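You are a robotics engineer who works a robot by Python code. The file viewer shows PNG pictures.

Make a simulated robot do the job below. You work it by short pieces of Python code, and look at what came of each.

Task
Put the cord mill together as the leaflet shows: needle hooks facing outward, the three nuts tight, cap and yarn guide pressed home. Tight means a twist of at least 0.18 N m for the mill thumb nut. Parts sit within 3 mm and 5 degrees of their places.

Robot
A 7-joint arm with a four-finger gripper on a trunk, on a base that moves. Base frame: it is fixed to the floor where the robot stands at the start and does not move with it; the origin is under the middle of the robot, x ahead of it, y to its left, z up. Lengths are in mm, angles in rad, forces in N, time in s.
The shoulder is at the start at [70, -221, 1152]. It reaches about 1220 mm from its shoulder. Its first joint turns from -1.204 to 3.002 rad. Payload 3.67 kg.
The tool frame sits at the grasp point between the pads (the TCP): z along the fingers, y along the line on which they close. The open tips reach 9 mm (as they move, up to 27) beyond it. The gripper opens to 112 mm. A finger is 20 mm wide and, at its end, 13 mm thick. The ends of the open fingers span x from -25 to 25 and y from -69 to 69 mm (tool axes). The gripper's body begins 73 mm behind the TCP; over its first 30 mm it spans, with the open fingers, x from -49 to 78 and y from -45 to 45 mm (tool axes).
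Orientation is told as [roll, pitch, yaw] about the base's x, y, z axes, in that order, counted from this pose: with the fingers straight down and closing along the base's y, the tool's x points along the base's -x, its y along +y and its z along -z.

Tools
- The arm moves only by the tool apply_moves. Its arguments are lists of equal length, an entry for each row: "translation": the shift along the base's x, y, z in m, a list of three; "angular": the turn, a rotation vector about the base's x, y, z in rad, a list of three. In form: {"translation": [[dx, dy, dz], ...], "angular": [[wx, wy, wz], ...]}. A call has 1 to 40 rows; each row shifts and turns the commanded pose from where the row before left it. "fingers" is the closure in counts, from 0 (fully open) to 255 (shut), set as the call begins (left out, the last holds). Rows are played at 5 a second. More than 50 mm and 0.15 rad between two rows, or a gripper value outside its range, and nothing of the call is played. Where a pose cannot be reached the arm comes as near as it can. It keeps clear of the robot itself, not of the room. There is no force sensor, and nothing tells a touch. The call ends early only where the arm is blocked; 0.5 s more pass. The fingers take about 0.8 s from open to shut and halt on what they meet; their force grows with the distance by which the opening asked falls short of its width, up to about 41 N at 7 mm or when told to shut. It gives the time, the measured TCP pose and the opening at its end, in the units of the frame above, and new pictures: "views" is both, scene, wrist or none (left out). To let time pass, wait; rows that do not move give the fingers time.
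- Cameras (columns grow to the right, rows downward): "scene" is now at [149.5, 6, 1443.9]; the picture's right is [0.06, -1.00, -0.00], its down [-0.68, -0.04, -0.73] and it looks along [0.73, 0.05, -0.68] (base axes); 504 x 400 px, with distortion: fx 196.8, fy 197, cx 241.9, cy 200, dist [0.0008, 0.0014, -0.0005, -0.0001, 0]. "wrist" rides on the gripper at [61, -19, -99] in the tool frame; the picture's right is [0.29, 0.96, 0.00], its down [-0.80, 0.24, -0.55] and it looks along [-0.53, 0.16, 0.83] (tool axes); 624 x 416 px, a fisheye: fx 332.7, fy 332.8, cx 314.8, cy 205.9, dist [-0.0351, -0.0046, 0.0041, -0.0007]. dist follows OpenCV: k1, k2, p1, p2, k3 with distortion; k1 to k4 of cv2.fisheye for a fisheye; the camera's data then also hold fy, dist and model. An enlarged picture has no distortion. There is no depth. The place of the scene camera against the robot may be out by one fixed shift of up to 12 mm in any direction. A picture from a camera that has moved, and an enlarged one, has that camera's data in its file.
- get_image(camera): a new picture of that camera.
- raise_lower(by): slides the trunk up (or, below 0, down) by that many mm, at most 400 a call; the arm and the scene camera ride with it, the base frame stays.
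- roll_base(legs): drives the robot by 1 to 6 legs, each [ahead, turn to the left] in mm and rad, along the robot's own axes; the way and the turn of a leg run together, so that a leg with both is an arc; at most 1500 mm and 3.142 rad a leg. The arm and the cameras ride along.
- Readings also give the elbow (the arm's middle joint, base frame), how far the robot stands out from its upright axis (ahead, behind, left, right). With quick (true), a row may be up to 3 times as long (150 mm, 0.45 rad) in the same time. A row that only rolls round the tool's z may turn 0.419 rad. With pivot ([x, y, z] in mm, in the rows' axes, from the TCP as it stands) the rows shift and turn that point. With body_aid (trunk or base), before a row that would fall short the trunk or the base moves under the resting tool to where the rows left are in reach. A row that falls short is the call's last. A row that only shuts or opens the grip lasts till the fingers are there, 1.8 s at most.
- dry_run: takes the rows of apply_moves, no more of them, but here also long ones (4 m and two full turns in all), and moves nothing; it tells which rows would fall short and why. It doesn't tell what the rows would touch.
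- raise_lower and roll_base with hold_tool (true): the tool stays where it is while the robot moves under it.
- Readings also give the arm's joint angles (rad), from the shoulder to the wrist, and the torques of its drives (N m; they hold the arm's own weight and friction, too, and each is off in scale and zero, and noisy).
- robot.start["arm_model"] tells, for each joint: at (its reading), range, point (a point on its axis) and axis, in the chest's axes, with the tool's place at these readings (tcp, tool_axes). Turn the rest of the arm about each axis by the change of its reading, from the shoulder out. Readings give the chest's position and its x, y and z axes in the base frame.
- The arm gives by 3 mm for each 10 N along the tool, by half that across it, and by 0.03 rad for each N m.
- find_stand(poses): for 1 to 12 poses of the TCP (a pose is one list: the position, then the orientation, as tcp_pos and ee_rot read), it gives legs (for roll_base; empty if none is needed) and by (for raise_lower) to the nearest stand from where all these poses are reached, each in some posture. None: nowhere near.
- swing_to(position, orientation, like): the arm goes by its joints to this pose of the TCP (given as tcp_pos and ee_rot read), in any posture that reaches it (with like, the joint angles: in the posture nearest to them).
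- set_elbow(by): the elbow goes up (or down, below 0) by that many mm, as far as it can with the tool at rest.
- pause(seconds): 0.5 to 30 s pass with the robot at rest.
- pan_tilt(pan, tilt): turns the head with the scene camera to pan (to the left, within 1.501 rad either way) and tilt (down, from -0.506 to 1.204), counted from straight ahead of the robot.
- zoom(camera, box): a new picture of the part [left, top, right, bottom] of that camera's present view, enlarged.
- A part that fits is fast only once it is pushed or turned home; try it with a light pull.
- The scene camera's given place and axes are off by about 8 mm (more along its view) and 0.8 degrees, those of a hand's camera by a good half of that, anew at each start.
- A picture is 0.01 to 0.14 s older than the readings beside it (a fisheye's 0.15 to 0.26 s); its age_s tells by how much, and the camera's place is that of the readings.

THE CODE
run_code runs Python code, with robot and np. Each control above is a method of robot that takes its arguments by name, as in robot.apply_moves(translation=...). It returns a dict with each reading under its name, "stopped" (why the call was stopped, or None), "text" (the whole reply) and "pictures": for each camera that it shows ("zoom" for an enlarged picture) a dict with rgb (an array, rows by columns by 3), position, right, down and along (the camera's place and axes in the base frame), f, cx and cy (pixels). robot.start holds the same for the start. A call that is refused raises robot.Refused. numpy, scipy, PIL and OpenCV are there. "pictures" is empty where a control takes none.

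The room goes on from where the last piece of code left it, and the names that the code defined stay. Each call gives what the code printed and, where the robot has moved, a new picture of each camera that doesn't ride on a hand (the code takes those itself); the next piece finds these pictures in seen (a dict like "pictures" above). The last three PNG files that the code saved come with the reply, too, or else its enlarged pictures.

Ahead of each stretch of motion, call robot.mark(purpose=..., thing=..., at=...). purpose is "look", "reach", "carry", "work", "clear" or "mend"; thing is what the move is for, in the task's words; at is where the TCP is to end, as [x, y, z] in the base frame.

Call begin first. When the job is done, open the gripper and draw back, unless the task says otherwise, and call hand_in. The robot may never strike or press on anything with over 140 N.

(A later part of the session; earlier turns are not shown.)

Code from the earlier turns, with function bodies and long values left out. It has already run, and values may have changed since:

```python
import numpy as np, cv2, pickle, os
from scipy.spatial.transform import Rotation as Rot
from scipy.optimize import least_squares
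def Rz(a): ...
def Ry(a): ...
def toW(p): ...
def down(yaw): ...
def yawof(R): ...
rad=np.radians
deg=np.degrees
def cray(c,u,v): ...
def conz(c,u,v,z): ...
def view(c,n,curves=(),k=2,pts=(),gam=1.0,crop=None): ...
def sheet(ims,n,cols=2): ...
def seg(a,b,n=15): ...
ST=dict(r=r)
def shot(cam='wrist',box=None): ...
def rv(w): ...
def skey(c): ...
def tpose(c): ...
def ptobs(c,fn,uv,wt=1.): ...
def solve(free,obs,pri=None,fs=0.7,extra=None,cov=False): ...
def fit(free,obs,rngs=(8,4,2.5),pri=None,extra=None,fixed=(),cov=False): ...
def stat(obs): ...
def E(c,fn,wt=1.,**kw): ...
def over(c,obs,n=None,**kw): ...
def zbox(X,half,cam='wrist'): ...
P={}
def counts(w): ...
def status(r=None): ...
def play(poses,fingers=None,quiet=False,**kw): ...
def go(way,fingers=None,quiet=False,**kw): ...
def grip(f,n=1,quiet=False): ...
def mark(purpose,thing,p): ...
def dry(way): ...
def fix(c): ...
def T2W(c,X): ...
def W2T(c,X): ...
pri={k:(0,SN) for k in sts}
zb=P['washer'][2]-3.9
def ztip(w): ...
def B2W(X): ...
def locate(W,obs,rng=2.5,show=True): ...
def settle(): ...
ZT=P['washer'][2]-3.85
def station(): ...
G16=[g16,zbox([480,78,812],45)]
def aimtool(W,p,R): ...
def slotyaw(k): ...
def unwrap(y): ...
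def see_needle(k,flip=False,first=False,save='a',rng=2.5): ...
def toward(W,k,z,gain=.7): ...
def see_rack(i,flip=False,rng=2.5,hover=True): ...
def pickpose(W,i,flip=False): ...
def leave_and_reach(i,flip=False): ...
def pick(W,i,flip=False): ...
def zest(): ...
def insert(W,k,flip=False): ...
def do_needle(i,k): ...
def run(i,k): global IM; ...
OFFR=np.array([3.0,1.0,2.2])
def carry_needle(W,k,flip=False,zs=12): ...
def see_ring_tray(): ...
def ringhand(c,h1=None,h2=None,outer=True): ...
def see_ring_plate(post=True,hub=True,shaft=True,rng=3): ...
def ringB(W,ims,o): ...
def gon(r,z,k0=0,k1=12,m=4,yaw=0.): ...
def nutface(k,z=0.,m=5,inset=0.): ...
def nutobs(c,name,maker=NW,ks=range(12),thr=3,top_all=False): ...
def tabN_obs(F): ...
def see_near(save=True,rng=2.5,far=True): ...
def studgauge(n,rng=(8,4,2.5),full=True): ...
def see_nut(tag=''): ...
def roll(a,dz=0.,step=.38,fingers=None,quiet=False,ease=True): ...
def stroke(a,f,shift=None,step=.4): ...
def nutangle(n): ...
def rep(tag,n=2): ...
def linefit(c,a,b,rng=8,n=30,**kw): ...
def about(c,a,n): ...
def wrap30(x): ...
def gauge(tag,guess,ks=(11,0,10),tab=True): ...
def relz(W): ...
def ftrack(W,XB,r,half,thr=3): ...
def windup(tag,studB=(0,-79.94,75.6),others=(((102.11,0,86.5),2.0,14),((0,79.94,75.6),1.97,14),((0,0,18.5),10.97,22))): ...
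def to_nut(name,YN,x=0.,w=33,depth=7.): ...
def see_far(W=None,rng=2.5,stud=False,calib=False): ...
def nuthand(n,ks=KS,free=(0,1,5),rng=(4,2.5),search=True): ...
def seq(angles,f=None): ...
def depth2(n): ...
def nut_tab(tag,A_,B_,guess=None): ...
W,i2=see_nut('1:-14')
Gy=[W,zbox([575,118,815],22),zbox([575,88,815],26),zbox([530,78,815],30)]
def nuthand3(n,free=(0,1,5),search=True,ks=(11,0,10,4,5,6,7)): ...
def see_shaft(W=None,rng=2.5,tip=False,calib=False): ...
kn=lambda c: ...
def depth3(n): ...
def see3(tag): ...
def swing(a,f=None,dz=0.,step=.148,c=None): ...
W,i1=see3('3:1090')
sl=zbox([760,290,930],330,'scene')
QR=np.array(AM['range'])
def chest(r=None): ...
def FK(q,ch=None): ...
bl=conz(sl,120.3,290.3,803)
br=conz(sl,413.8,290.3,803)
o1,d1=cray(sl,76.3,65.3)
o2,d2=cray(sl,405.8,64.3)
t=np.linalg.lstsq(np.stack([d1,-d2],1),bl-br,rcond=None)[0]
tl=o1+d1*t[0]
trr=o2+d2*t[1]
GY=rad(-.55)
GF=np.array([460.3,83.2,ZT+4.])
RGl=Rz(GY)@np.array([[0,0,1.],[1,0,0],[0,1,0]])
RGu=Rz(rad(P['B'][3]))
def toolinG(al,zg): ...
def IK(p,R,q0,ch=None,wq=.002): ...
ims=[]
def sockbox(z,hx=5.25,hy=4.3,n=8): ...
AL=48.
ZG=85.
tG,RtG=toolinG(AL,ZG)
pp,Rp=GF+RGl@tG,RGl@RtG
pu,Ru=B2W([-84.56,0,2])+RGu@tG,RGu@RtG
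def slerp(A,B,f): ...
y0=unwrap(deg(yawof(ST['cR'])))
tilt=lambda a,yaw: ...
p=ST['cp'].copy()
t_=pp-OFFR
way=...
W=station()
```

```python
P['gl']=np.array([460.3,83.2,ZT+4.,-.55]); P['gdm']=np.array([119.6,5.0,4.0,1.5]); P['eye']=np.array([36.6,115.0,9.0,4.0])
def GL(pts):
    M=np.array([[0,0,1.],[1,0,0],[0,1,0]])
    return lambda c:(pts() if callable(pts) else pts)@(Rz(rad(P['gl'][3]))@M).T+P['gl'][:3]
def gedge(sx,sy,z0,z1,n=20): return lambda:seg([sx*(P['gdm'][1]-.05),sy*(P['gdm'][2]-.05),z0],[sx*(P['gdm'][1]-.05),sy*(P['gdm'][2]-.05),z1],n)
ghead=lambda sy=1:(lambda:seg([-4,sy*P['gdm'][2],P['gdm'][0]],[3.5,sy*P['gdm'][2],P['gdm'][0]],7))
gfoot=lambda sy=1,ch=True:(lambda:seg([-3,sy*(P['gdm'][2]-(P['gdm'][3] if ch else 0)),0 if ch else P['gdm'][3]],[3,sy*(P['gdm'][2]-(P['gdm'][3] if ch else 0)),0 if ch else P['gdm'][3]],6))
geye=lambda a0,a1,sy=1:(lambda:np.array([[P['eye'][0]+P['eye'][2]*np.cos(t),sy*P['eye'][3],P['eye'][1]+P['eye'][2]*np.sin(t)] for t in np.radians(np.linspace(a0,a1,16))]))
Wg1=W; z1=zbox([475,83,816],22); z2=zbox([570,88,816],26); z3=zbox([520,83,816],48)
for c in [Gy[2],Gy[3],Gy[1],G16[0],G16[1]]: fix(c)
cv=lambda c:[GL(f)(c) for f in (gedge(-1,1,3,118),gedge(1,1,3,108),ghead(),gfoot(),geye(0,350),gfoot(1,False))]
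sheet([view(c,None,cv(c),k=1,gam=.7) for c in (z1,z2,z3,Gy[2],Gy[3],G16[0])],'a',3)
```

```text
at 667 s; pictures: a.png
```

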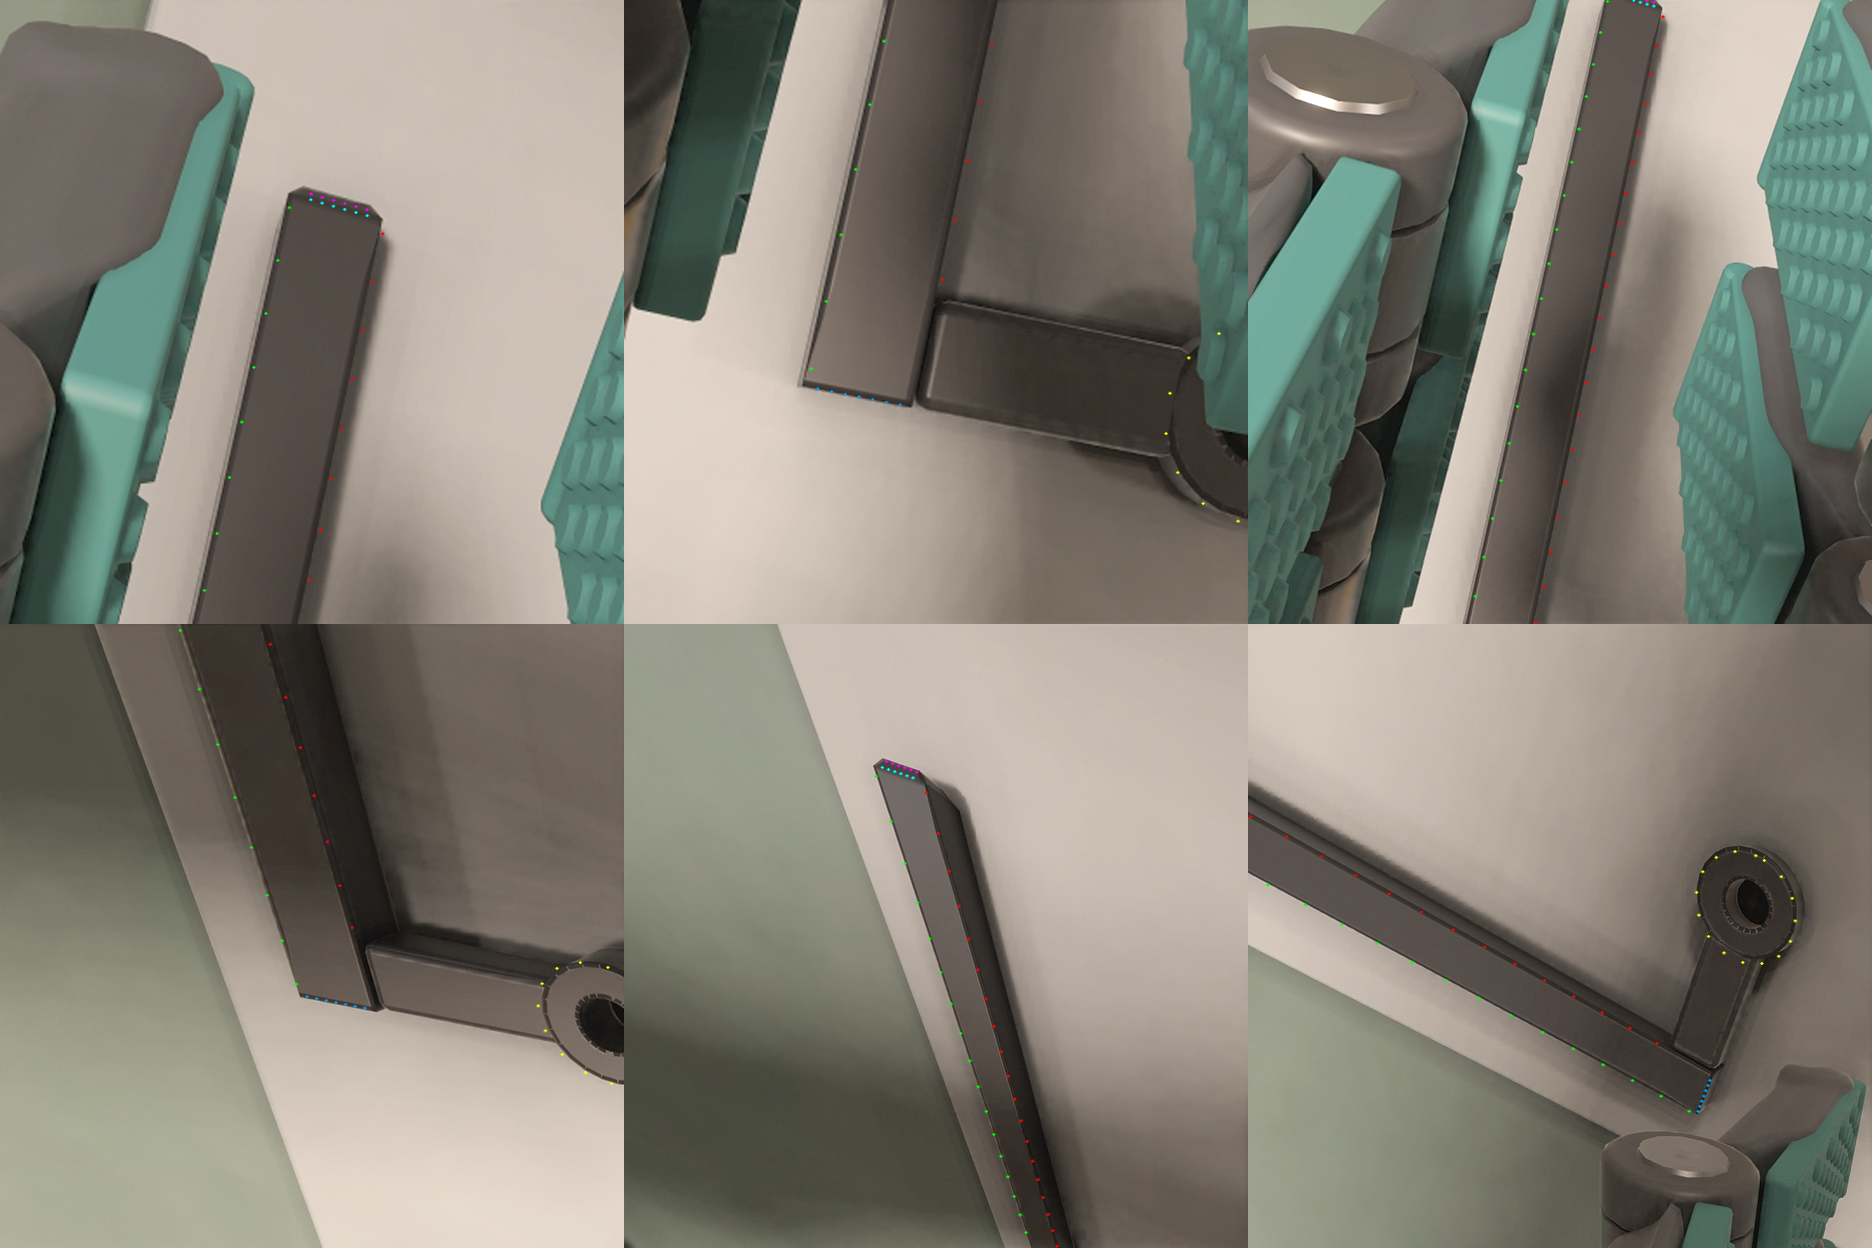

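```python
def guideobs(za,zb,zc=None,mk=GL,zr=((3,30),(95,118),(30,95))):
    o=[]
    for c,(a,b) in zip((za,zb,zc),zr):
        if c is None: continue
        o+=[E(c,mk(gedge(-1,-1,a,b,12)),thr=4,w=(.33,.33,.33),pol=0,near=.2),E(c,mk(gedge(1,1,a,min(b,108),12)),thr=2,near=.3)]
    o+=[E(za,mk(gfoot()),thr=4,wt=1.5)]
    if zb is not None: o+=[E(zb,mk(ghead()),thr=4,wt=1.5)]
    return o
og=guideobs(z1,z2,z3)
oy=[E(Gy[2],GL(gedge(-1,1,85,118,12)),thr=4),E(Gy[2],GL(gedge(1,1,85,108,12)),thr=3),E(Gy[2],GL(ghead()),thr=4),E(Gy[3],GL(gedge(-1,1,3,80,16)),thr=4),E(Gy[3],GL(gedge(1,1,3,80,16)),thr=3),E(Gy[3],GL(gfoot()),thr=4),E(Gy[1],GL(geye(-100,100)),thr=3),E(G16[0],GL(geye(100,260)),thr=3),E(G16[0],GL(gedge(-1,1,60,118,16)),thr=4)]
k=skey(W); ks=[k,skey(Gy[2]),skey(G16[0])]; ks=[x for x in ks if x in P]; print(ks)
print(fit(ks+[('gl',[0,1,3]),('gdm',[0,1]),('eye',[0,1,2])],og+oy,(8,4,2.5),{x:(P[x].copy(),np.array([.7,.7,.7,1,1,1])) for x in ks},cov=True))
def grasp_pose(W,lift=0.):
    M=Rz(rad(P['gl'][3]))@np.array([[0,0,1.],[1,0,0],[0,1,0]]); return aimtool(W,P['gl'][:3]+M@tG+[0,0,.5+lift],M@RtG)
ph,Rh=grasp_pose(W,14); Rh=rv(.6*Rot.from_matrix(Rh@W['cR'].T).as_rotvec())@W['cR']; print(ph-ST['cp'])
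go([(ph+[0,0,25],Rh,70),(ph,None,45)]); settle(); print('elbow',toW(ST['r']['elbow']))
W=station(); z1=zbox([475,83,816],22); z2=zbox([570,88,816],26); z3=zbox([520,83,816],48)
og=guideobs(z1,z2,z3); locate(W,og,2.5); print(stat(og))
print('lowest corner over tray',T2W(W,[-25.4,0,ztip(22)])[2]-ZT,'guide in tool',W2T(W,GL(np.array([[0,0,85.],[0,0,0]]))(W)))
sheet([over(c,og,None,k=1,gam=.7) for c in (z1,z2,z3)],'a',3)
```

```text
['n666.6', 'n570.2', 'n65.3']
   n666.6 [-0.31  0.11 -0.33  0.18  0.38 -0.74] +- [0.42 0.44 0.51 0.99 0.99 0.84]
   n570.2 [-0.02  0.72  0.17  0.22  0.22  1.22] +- [0.43 0.45 0.36 0.97 0.89 0.85]
   n65.3 [ 0.86 -0.12 -0.22  0.38  0.71 -1.45] +- [0.43 0.44 0.58 1.   0.98 0.95]
   gl [459.73  83.34 811.92  -0.59] +- [0.48 0.43 0.05]
   gdm [120.2    4.84   4.     1.5 ] +- [0.29 0.02]
   eye [ 37.49 115.54   8.68   4.  ] +- [0.12 0.28 0.05]
[(12, 0.09), (12, 0.2), (12, 0.08), (12, 0.28), (12, 0.34), (12, 0.3), (6, 0.12), (7, 0.08), (12, 2.27), (12, 0.48), (7, 0.02), (16, 0.28), (16, 0.1), (6, 0.04), (13, 0.22), (13, 0.57), (16, 0.06)]
[ -1.1    2.67 -55.23]
t 668.4 p [546.12  84.24 860.8 ] yaw -0.5 err [ 1.45  0.23 -0.01] mrad [-1.  -3.2 -1.5] w 22.3 j [1.375, 0.363, 1.585, 1.691, 2.201, 1.724, -1.756] tq [46.02, 0.69, 20.23, 5.48, 0.94, 0.29, -0.15] 
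elbow [ 560.7  -374.61 1031.5 ]
loc n668.9 vis-cmd [ 2.35 -1.27 -2.34] [-1.76 -3.76 -1.68] pts 84 res 0.28 max 0.50
[(12, 0.5), (12, 0.36), (12, 0.41), (12, 0.2), (12, 0.2), (12, 0.39), (6, 0.13), (6, 0.14)]
lowest corner over tray 12.78210844970124 guide in tool [[-32.98  -0.24  32.93]
 [ 24.05  -0.01  95.96]]
at 669 s; pictures: scene, a.png
```

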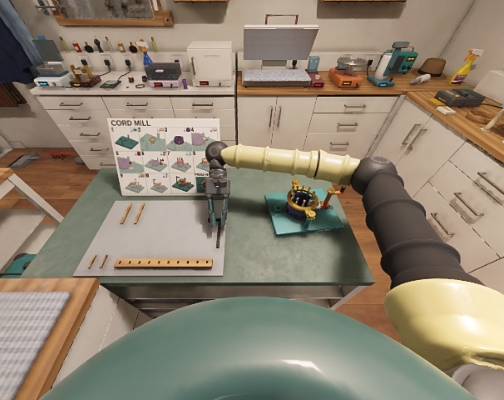

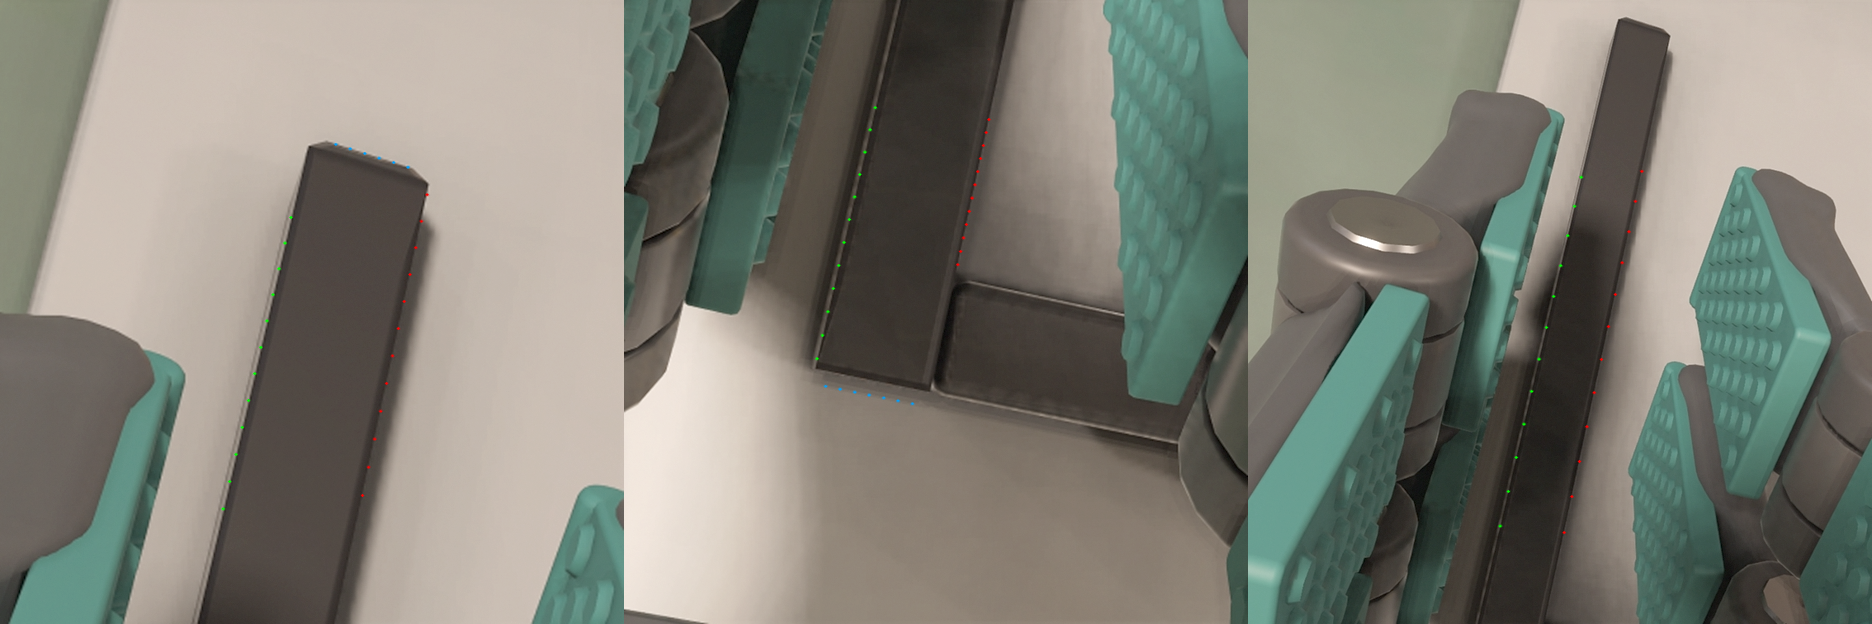

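```python
def guideobs(za,zb,zc=None,mk=GL,zr=((3,30),(95,118),(30,95))):
    o=[]; g_=(.33,.33,.33)
    for c,(a,b) in zip((za,zb,zc),zr):
        if c is None: continue
        o+=[E(c,mk(gedge(-1,1,a,b,12)),thr=4,w=g_,near=.2),E(c,mk(gedge(1,1,a,min(b,108),12)),thr=3,w=g_,near=.2)]
    o+=[E(za,mk(gfoot()),thr=10,w=g_,wt=1.5)]
    if zb is not None: o+=[E(zb,mk(ghead()),thr=14,w=g_,wt=1.5)]
    return o
k=skey(W); P[k]=pri[k][0].copy()
og=guideobs(z1,z2,z3); print(fit([k],og,(16,8,4,2.5),{k:pri[k]},cov=True)); print('vis-cmd',tpose(W)[0]-W['cp'])
print('lowest corner over tray',T2W(W,[-25.4,0,ztip(22)])[2]-ZT,'guide in tool',W2T(W,GL(np.array([[0,0,85.],[0,0,0]]))(W)))
sheet([over(c,og,None,k=1,gam=.7) for c in (z1,z2,z3)],'a',3)
```

```text
n668.9 [ 0.37 -1.17 -1.11 -0.47 -0.29 -0.06] +- [0.7  0.06 0.78 0.7  0.7  0.34]
[(11, 0.15), (11, 5.66), (12, 0.07), (12, 5.1), (12, 0.1), (12, 2.43), (0, None), (0, None)]
vis-cmd [ 1.92 -0.97 -0.92]
lowest corner over tray 14.207630117819008 guide in tool [[-34.33  -0.54  33.55]
 [ 22.67  -0.31  96.6 ]]
at 669 s; pictures: a.png
```

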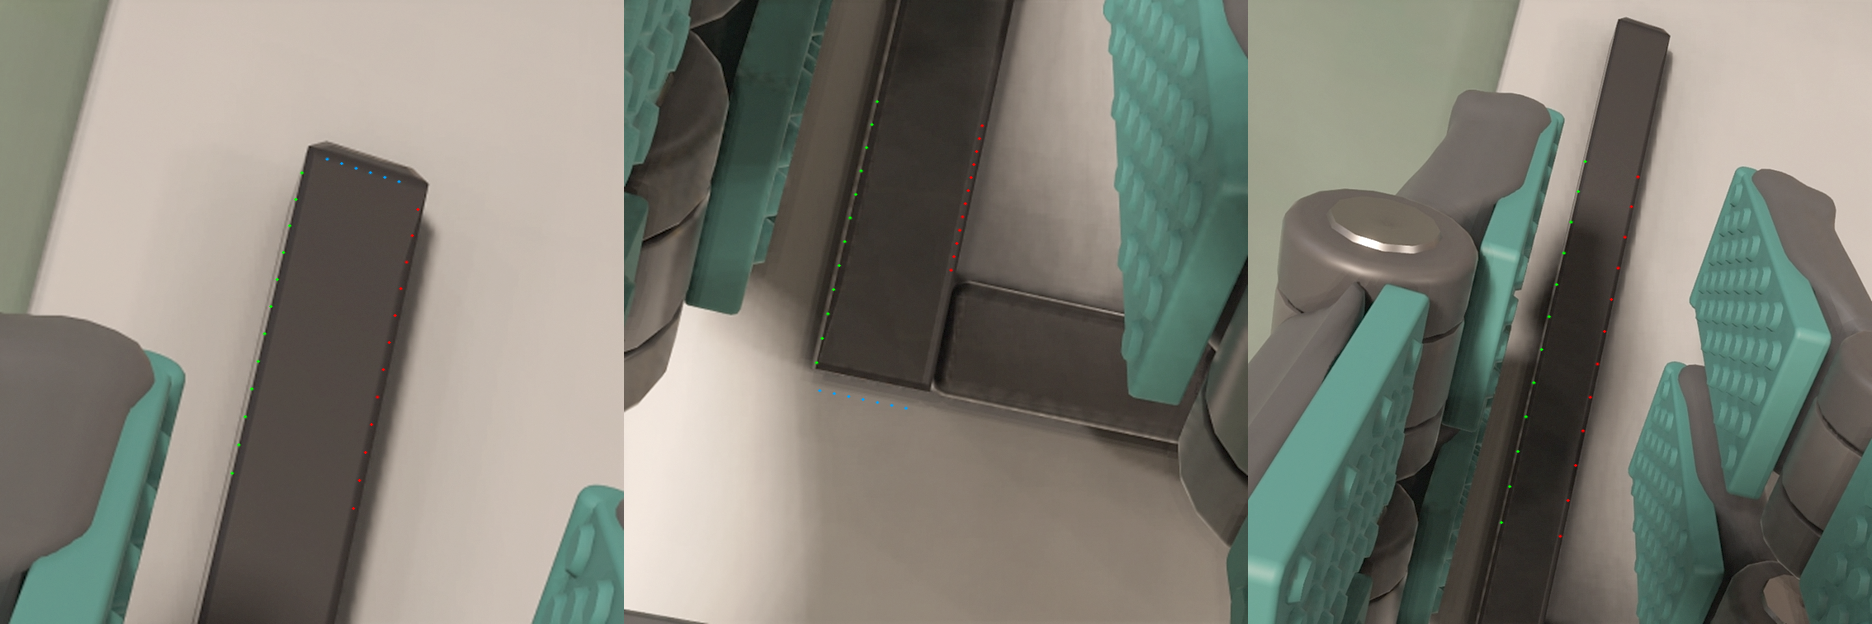

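```python
P[k]=pri[k][0].copy(); P[k][:3]+=[1.3,-.6,.3]
og=guideobs(z1,z2,z3); print(fit([k],og,(14,8,4,2.5),{k:(pri[k][0],pri[k][1]*[2,2,2,1,1,1])},cov=True)); print('vis-cmd',tpose(W)[0]-W['cp'])
print('lowest corner over tray',T2W(W,[-25.4,0,ztip(22)])[2]-ZT,'guide in tool',W2T(W,GL(np.array([[0,0,85.],[0,0,0]]))(W)))
sheet([over(c,og,None,k=1,gam=.7) for c in (z1,z2,z3)],'a',3)
```

```text
n668.9 [ 1.99 -0.82 -7.81 -0.44 -0.31 -0.08] +- [0.03 0.04 0.37 0.7  0.7  0.27]
[(10, 0.15), (10, 0.19), (12, 0.11), (12, 0.25), (12, 0.12), (12, 0.08), (0, None), (6, 0.08)]
vis-cmd [ 3.54 -0.62 -7.62]
lowest corner over tray 7.504535393015203 guide in tool [[-28.28  -0.91  30.25]
 [ 28.73  -0.68  93.3 ]]
at 669 s; pictures: a.png
```

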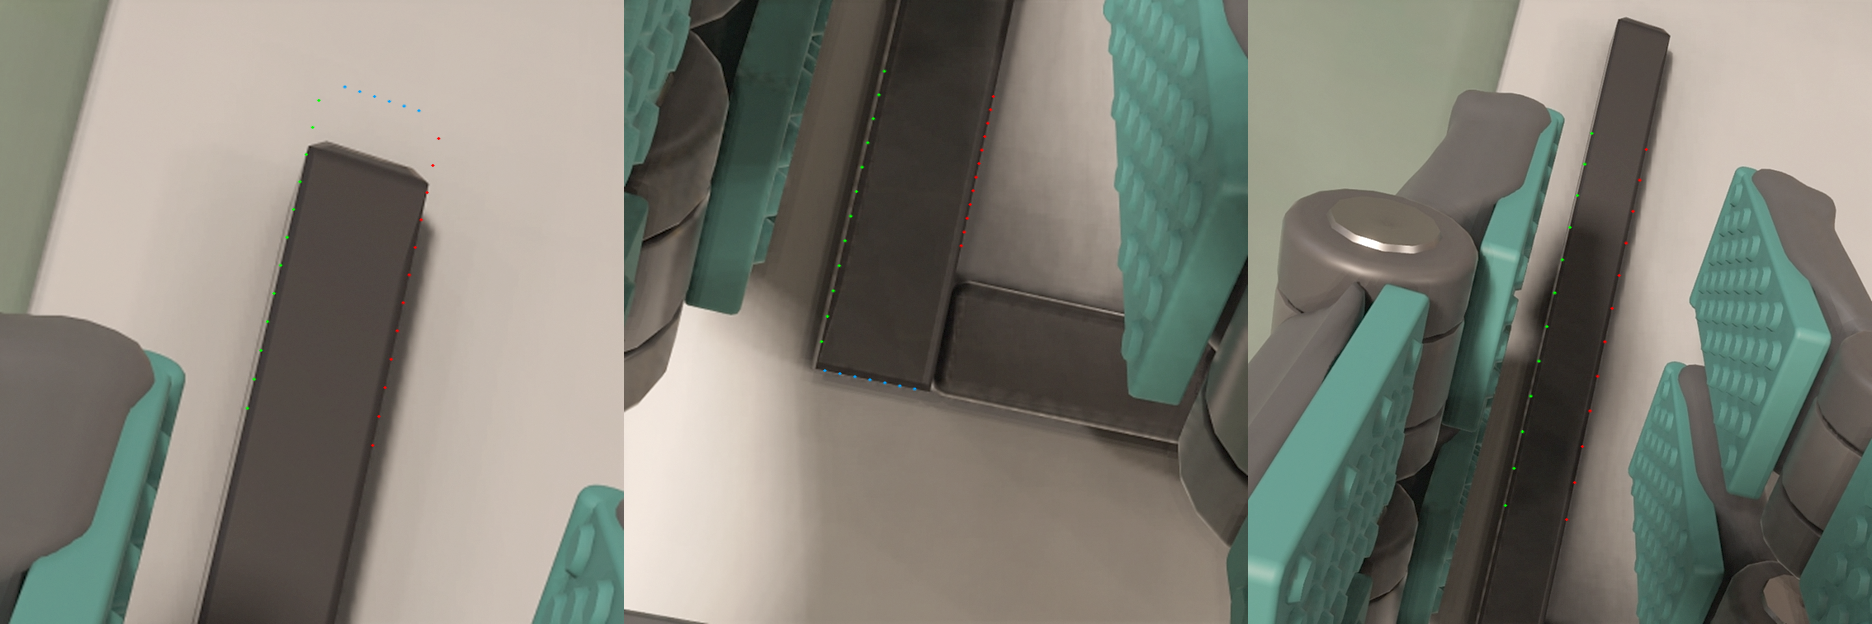

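```python
P[k]=pri[k][0].copy()
pt=[ptobs(z1,lambda c:GL(np.array([[0,2.5,0.]]))(c)[0],(368,155.3)),ptobs(z2,lambda c:GL(np.array([[0,4,P['gdm'][0]]]))(c)[0],(249.5,379.5))]
solve([k],pt,{k:(pri[k][0],pri[k][1]*[3,3,3,1,1,1])},fs=30)
og=guideobs(z1,z2,z3); print(fit([k,('gdm',[1])],og,(8,4,2.5),{k:(pri[k][0],pri[k][1]*[2,2,2,1,1,1])},cov=True)); print('vis-cmd',tpose(W)[0]-W['cp'])
print('lowest corner over tray',T2W(W,[-25.4,0,ztip(22)])[2]-ZT,'guide in tool',W2T(W,GL(np.array([[0,0,85.],[0,0,0]]))(W)))
sheet([over(c,og,None,k=1,gam=.7) for c in (z1,z2,z3)],'a',3)
```

```text
n668.9 [ 2.07 -1.42 -0.93 -0.42 -0.28 -0.11] +- [0.04 0.03 0.08 0.7  0.69 0.26]
   gdm [120.2    5.07   4.     1.5 ] +- [0.01]
[(12, 0.1), (12, 0.07), (12, 0.05), (12, 0.1), (12, 0.04), (12, 0.2), (6, 0.03), (5, 0.04)]
vis-cmd [ 3.62 -1.22 -0.74]
lowest corner over tray 14.38508485782927 guide in tool [[-33.33  -0.3   34.93]
 [ 23.68  -0.08  97.98]]
at 669 s; pictures: a.png
```

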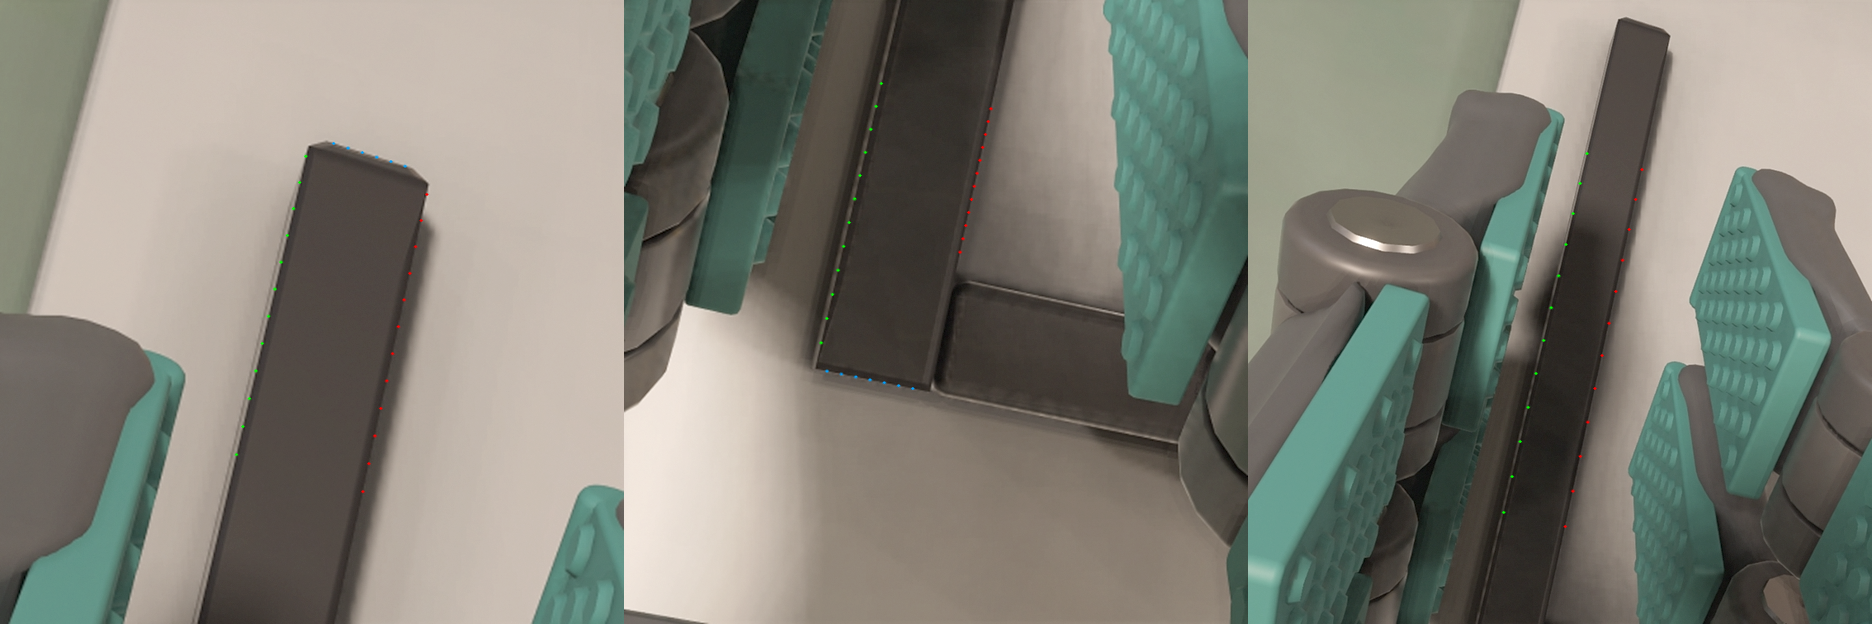

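```python
import inspect
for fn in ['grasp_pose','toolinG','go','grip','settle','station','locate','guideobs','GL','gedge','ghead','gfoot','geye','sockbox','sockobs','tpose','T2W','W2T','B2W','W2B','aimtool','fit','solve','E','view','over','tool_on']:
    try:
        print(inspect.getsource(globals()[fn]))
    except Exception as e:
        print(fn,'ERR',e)
status()
```

```text
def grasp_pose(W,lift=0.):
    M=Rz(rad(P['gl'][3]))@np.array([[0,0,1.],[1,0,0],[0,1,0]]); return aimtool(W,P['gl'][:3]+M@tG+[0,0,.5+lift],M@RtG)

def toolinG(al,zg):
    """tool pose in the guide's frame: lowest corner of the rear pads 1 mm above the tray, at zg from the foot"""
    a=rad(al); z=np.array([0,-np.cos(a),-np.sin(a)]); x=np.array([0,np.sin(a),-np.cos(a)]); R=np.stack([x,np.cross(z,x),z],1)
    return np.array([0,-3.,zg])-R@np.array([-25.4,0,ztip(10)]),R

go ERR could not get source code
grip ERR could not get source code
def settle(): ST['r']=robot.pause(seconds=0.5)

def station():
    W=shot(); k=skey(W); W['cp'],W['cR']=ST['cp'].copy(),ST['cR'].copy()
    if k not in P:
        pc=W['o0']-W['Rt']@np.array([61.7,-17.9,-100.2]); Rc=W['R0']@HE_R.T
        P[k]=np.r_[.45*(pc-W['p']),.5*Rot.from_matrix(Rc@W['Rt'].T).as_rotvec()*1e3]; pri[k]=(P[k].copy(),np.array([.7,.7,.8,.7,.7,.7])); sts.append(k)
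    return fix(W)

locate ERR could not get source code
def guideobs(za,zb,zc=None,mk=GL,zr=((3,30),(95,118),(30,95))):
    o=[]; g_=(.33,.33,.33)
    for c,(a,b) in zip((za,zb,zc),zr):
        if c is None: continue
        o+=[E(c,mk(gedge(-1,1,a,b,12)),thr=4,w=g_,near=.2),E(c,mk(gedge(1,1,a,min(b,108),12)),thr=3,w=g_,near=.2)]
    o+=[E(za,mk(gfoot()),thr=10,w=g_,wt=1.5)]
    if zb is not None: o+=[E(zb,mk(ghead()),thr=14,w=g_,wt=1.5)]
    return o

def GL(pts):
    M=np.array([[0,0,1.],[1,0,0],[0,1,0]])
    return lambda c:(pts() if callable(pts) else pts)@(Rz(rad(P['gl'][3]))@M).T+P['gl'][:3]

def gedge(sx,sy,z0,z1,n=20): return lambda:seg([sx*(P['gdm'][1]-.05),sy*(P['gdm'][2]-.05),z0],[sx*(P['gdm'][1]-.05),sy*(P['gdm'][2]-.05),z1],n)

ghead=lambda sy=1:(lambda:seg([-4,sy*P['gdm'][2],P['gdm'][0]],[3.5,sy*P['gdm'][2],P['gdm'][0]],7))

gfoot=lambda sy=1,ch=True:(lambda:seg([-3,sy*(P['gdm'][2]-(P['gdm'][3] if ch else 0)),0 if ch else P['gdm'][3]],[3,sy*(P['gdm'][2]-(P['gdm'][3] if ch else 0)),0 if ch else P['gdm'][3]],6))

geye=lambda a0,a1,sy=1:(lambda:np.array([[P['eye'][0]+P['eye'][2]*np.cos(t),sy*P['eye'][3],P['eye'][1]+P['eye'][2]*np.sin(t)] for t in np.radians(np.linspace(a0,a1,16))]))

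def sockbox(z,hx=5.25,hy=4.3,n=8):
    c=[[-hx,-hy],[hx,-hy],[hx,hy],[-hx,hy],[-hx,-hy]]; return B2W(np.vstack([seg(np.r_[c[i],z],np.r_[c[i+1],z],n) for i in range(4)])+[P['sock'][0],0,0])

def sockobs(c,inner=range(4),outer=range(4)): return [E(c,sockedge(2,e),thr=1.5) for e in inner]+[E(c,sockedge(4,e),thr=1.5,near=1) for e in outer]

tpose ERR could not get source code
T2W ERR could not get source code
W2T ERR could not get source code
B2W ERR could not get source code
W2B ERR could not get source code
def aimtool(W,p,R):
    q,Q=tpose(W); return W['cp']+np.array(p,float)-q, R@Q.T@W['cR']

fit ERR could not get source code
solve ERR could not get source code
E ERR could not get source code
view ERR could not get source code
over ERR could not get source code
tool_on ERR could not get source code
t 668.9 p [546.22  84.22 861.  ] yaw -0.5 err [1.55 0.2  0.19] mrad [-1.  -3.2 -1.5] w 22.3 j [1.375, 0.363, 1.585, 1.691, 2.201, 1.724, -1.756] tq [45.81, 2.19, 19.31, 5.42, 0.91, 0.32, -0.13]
at 669 s; pictures: none, as the robot has not moved
```

```python
print(tG,RtG)
print(P['gl'],P['gdm'],P['eye'],P['sock'])
ph,Rh=grasp_pose(W,0); print(ph,ST['cp'],Rot.from_matrix(Rh@ST['cR'].T).as_rotvec())
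c=shot()
from PIL import Image
Image.fromarray(c['rgb']).resize((1248,832),Image.LANCZOS).save('a.png')
print(c.keys())
```

```text
[ 0.   34.32 88.48] [[ 0.    1.    0.  ]
 [ 0.74  0.   -0.67]
 [-0.67  0.   -0.74]]
[459.73  83.34 811.92  -0.59] [120.2    5.07   4.     1.5 ] [ 37.49 115.54   8.68   4.  ] [-84.56  22.87   5.44   4.67  10.88  10.07]
[544.6   83.65 847.48] [544.68  84.02 860.81] [ 0.  0. -0.]
dict_keys(['position', 'right', 'down', 'along', 'f', 'cx', 'cy', 'fy', 'dist', 'model', 'age_s', 'rgb', 'o', 'R0', 'o0', 'R', 'cam', 'p', 'Rt', 'gw', 't'])
at 669 s; pictures: a.png
```

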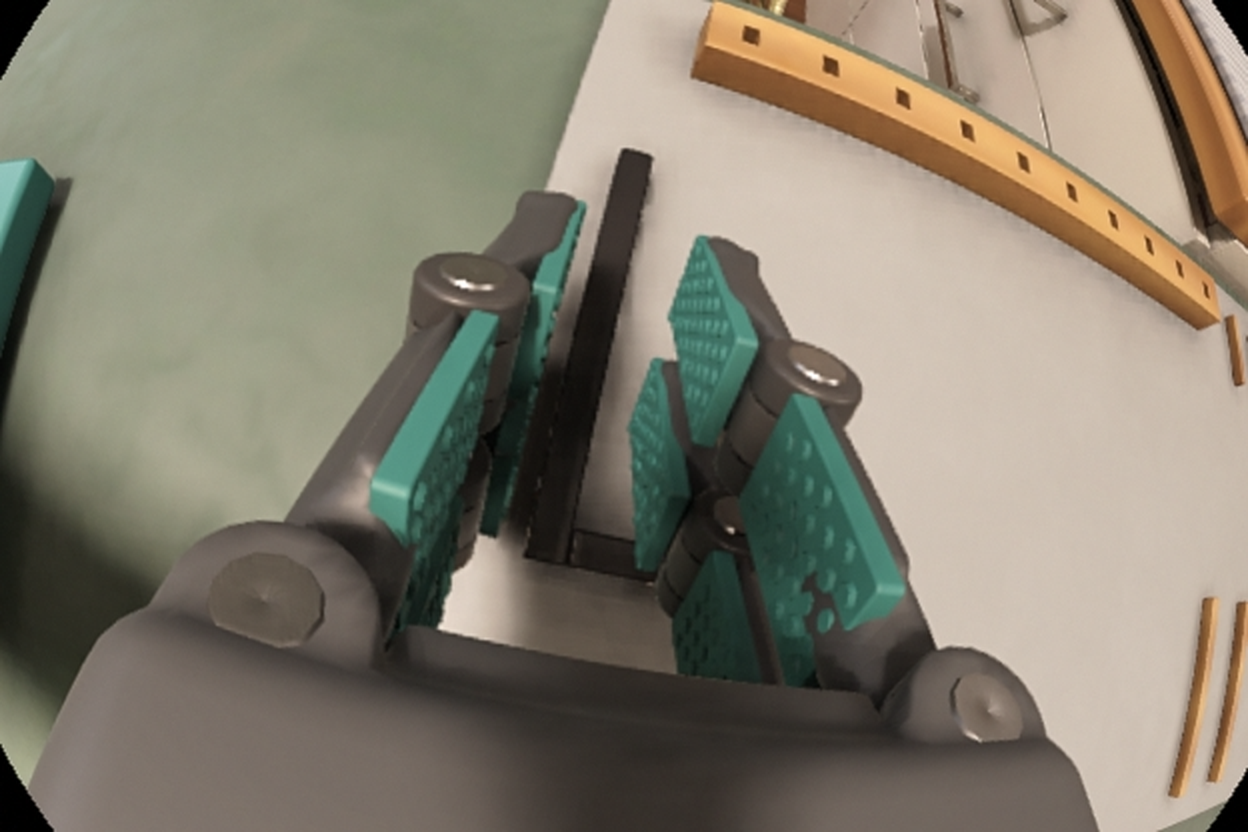

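```python
go([(ph,Rh,30)])
grip(255,n=2)
settle(); status()
W1=station()
Image.fromarray(W1['rgb']).resize((1248,832),Image.LANCZOS).save('a.png')
print(tpose(W1))
```

```text
t 670.5 p [545.86  83.28 848.5 ] yaw -0.5 err [ 1.26 -0.37  1.02] mrad [-2.1 -5.2  1.1] w 22.3 j [1.365, 0.363, 1.574, 1.686, 2.187, 1.717, -1.766] tq [46.12, 1.62, 20.42, 4.0, 0.73, 0.43, -0.13] 
t 671.3 p [546.24  82.76 848.3 ] yaw -0.4 err [ 1.64 -0.89  0.82] mrad [-1.4 -5.2  2.3] w 10.3 j [1.363, 0.363, 1.574, 1.684, 2.187, 1.717, -1.768] tq [45.43, 1.63, 18.96, 4.48, 0.85, 0.27, 0.1] 
t 671.8 p [546.57  82.46 848.1 ] yaw -0.4 err [ 1.97 -1.19  0.62] mrad [-1.4 -5.2  2.3] w 10.3 j [1.363, 0.363, 1.574, 1.684, 2.187, 1.717, -1.768] tq [45.32, 1.62, 18.48, 4.61, 0.82, 0.29, -0.03] 
(array([547.58,  82.4 , 848.3 ]), array([[-0.67,  0.01, -0.74],
       [ 0.  ,  1.  ,  0.  ],
       [ 0.74, -0.  , -0.67]]))
at 672 s; pictures: scene, a.png
```

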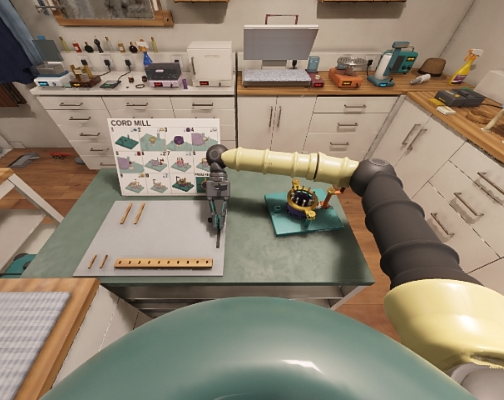

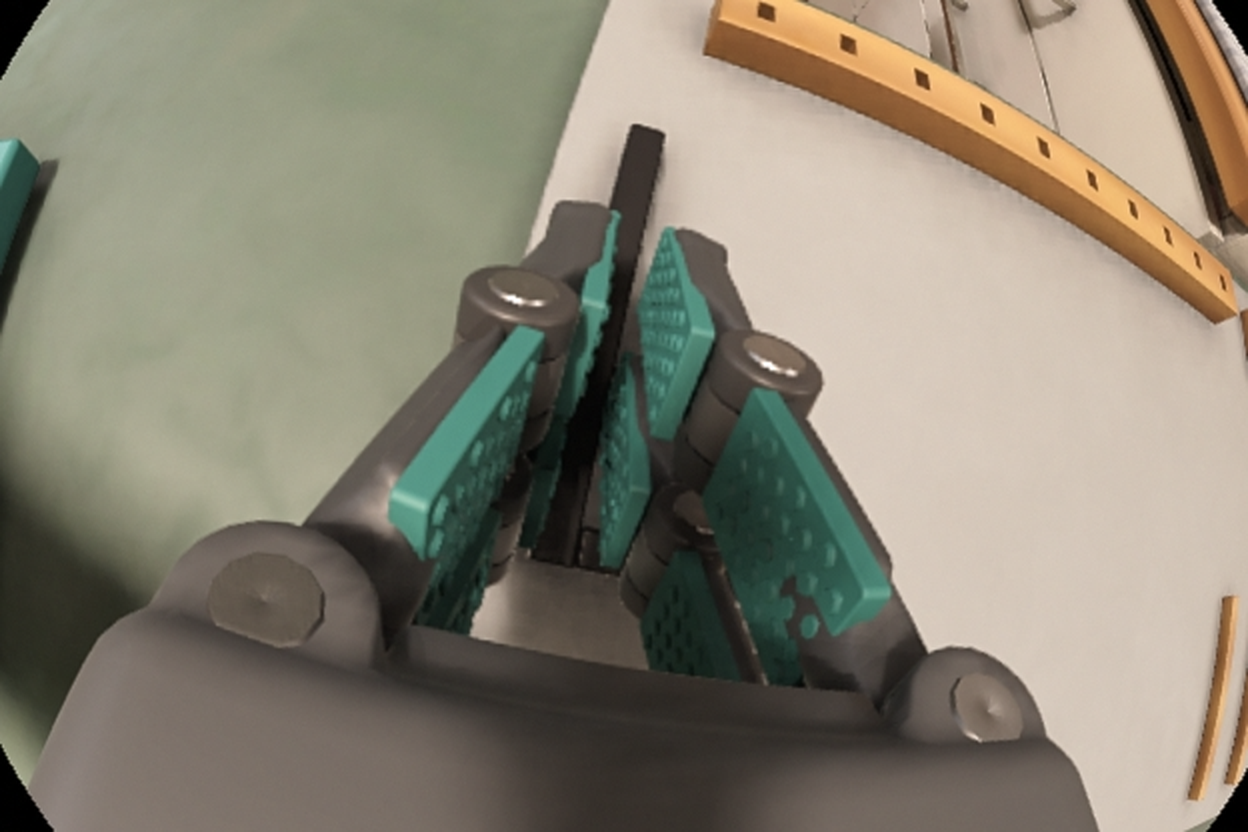

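```python
P['gh']=np.zeros(6)   # guide-frame offset (mm) and turn (deg) about the grip point
GP=np.array([0,0,85.])
def G2T(X):
    g=P['gh']; X=(np.array(X,float)-GP)@rv(np.radians(g[3:])).T+GP+g[:3]
    return (X-tG)@RtG
def GH(pts): return lambda c:T2W(c,G2T(pts() if callable(pts) else pts))
def gall():
    cs=[gedge(sx,sy,1.5,120,30) for sx in(-1,1) for sy in (-1,1)]+[gfoot(1),gfoot(-1),ghead(1),ghead(-1),geye(0,360)]
    return cs
print(rv(np.array([0,0,.1])))
za=shot('wrist',zbox(T2W(W1,G2T([[0,4,20]]))[0],50))
zb=shot('wrist',zbox(T2W(W1,G2T([[0,4,110]]))[0],45))
i1=view(za,None,[GH(g)(za) for g in gall()],k=1,gam=.6)
i2=view(zb,None,[GH(g)(zb) for g in gall()],k=1,gam=.6)
print(type(i1))
sheet([i1,i2],'a.png',2)
```

```text
[[ 1.  -0.1  0. ]
 [ 0.1  1.   0. ]
 [ 0.   0.   1. ]]
Traceback (most recent call last):
  File "code192", line 11, in <module>
    za=shot('wrist',zbox(T2W(W1,G2T([[0,4,20]]))[0],50))
  File "code12", line 92, in shot
    rr=robot.get_image(camera=cam) if box is None else robot.zoom(camera=cam,box=[float(b) for b in box])
                                                                                  ~~~~~^^^
ValueError: could not convert string to float: 'position'
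at 672 s; pictures: 1684_zoom.png
```

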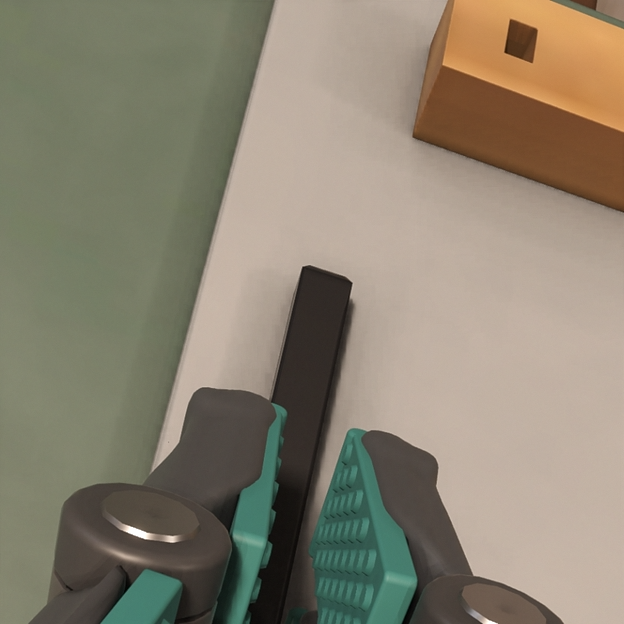

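```python
za=zbox(T2W(W1,G2T([[0,4,20]]))[0],40)
zb=zbox(T2W(W1,G2T([[0,4,110]]))[0],45)
i1=view(za,'t1',[GH(g)(za) for g in gall()],k=1.5,gam=.6)
i2=view(zb,'t2',[GH(g)(zb) for g in gall()],k=1.5,gam=.6)
print(type(i1))
```

```text
<class 'numpy.ndarray'>
at 672 s; pictures: t1.png, t2.png
```

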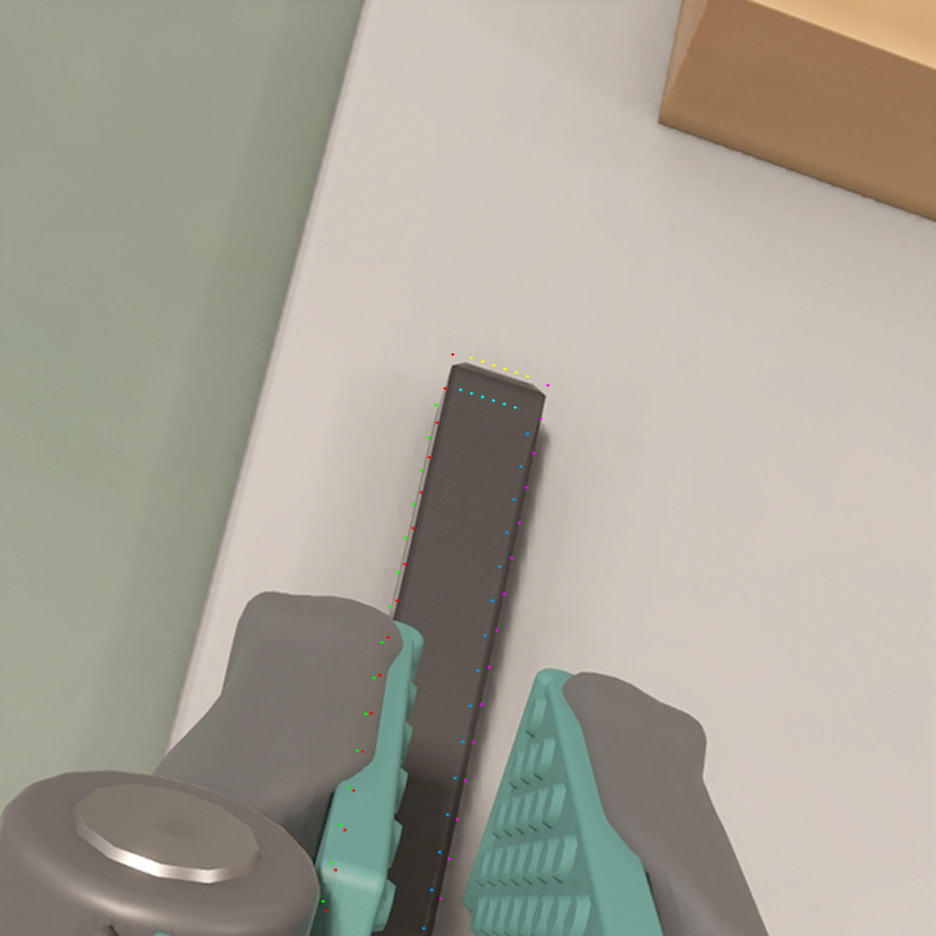

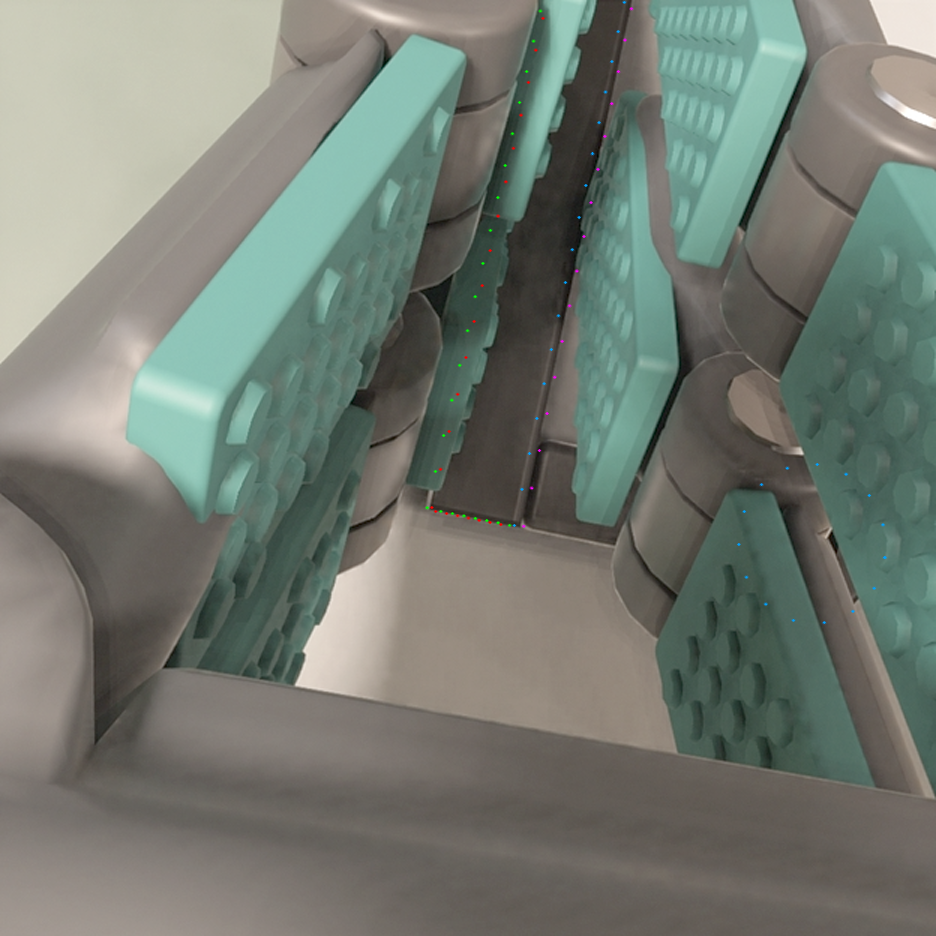

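```python
g_=(.33,.33,.33)
def ghobs(za,zb,z1=38):
    return [E(za,GH(gedge(-1,1,4,z1-8,12)),thr=4,w=g_,near=.2),E(za,GH(gedge(1,1,4,z1,12)),thr=3,w=g_,near=.2),E(za,GH(gfoot()),thr=10,w=g_,wt=1.5),
            E(zb,GH(ghead()),thr=10,w=g_,wt=1.5),E(zb,GH(gedge(1,1,92,106,8)),thr=3,w=g_,near=.2)]
P['gh']=np.array([0,-1.2,0,0,0,0.])
o=ghobs(za,zb)
r=fit(['gh'],o,rngs=(5,3,2.5),pri={'gh':(P['gh'].copy(),np.array([.6,.7,2,.3,1,.3]))})
print(P['gh'])
gh0=P['gh'].copy()
over(za,o,'t1',k=1.5,gam=.6); over(zb,o,'t2',k=1.5,gam=.6)
print(pp,pu,Ru)
pc=ST['cp'].copy(); Rc=ST['cR'].copy()
off=np.array([3.6,1,1])
way=[(pc+[0,0,120],Rc),(np.array([580,0,1030.]),tilt(45,-80)),(pu-off+[0,0,90],slerp(tilt(45,-80),Ru,.7)),(pu-off+[0,0,45],Ru),(pu-off,Ru)]
print(dry(way))
```

```text
[-0.06 -0.98  0.02  0.07 -0.18  0.  ]
[548.78  82.35 846.24] [ 636.43 -128.28  914.23] [[ 0.74  0.13 -0.66]
 [ 0.1  -0.99 -0.09]
 [-0.67  0.   -0.74]]
every row is in reach
None
at 672 s; pictures: scene, t1.png, t2.png
```

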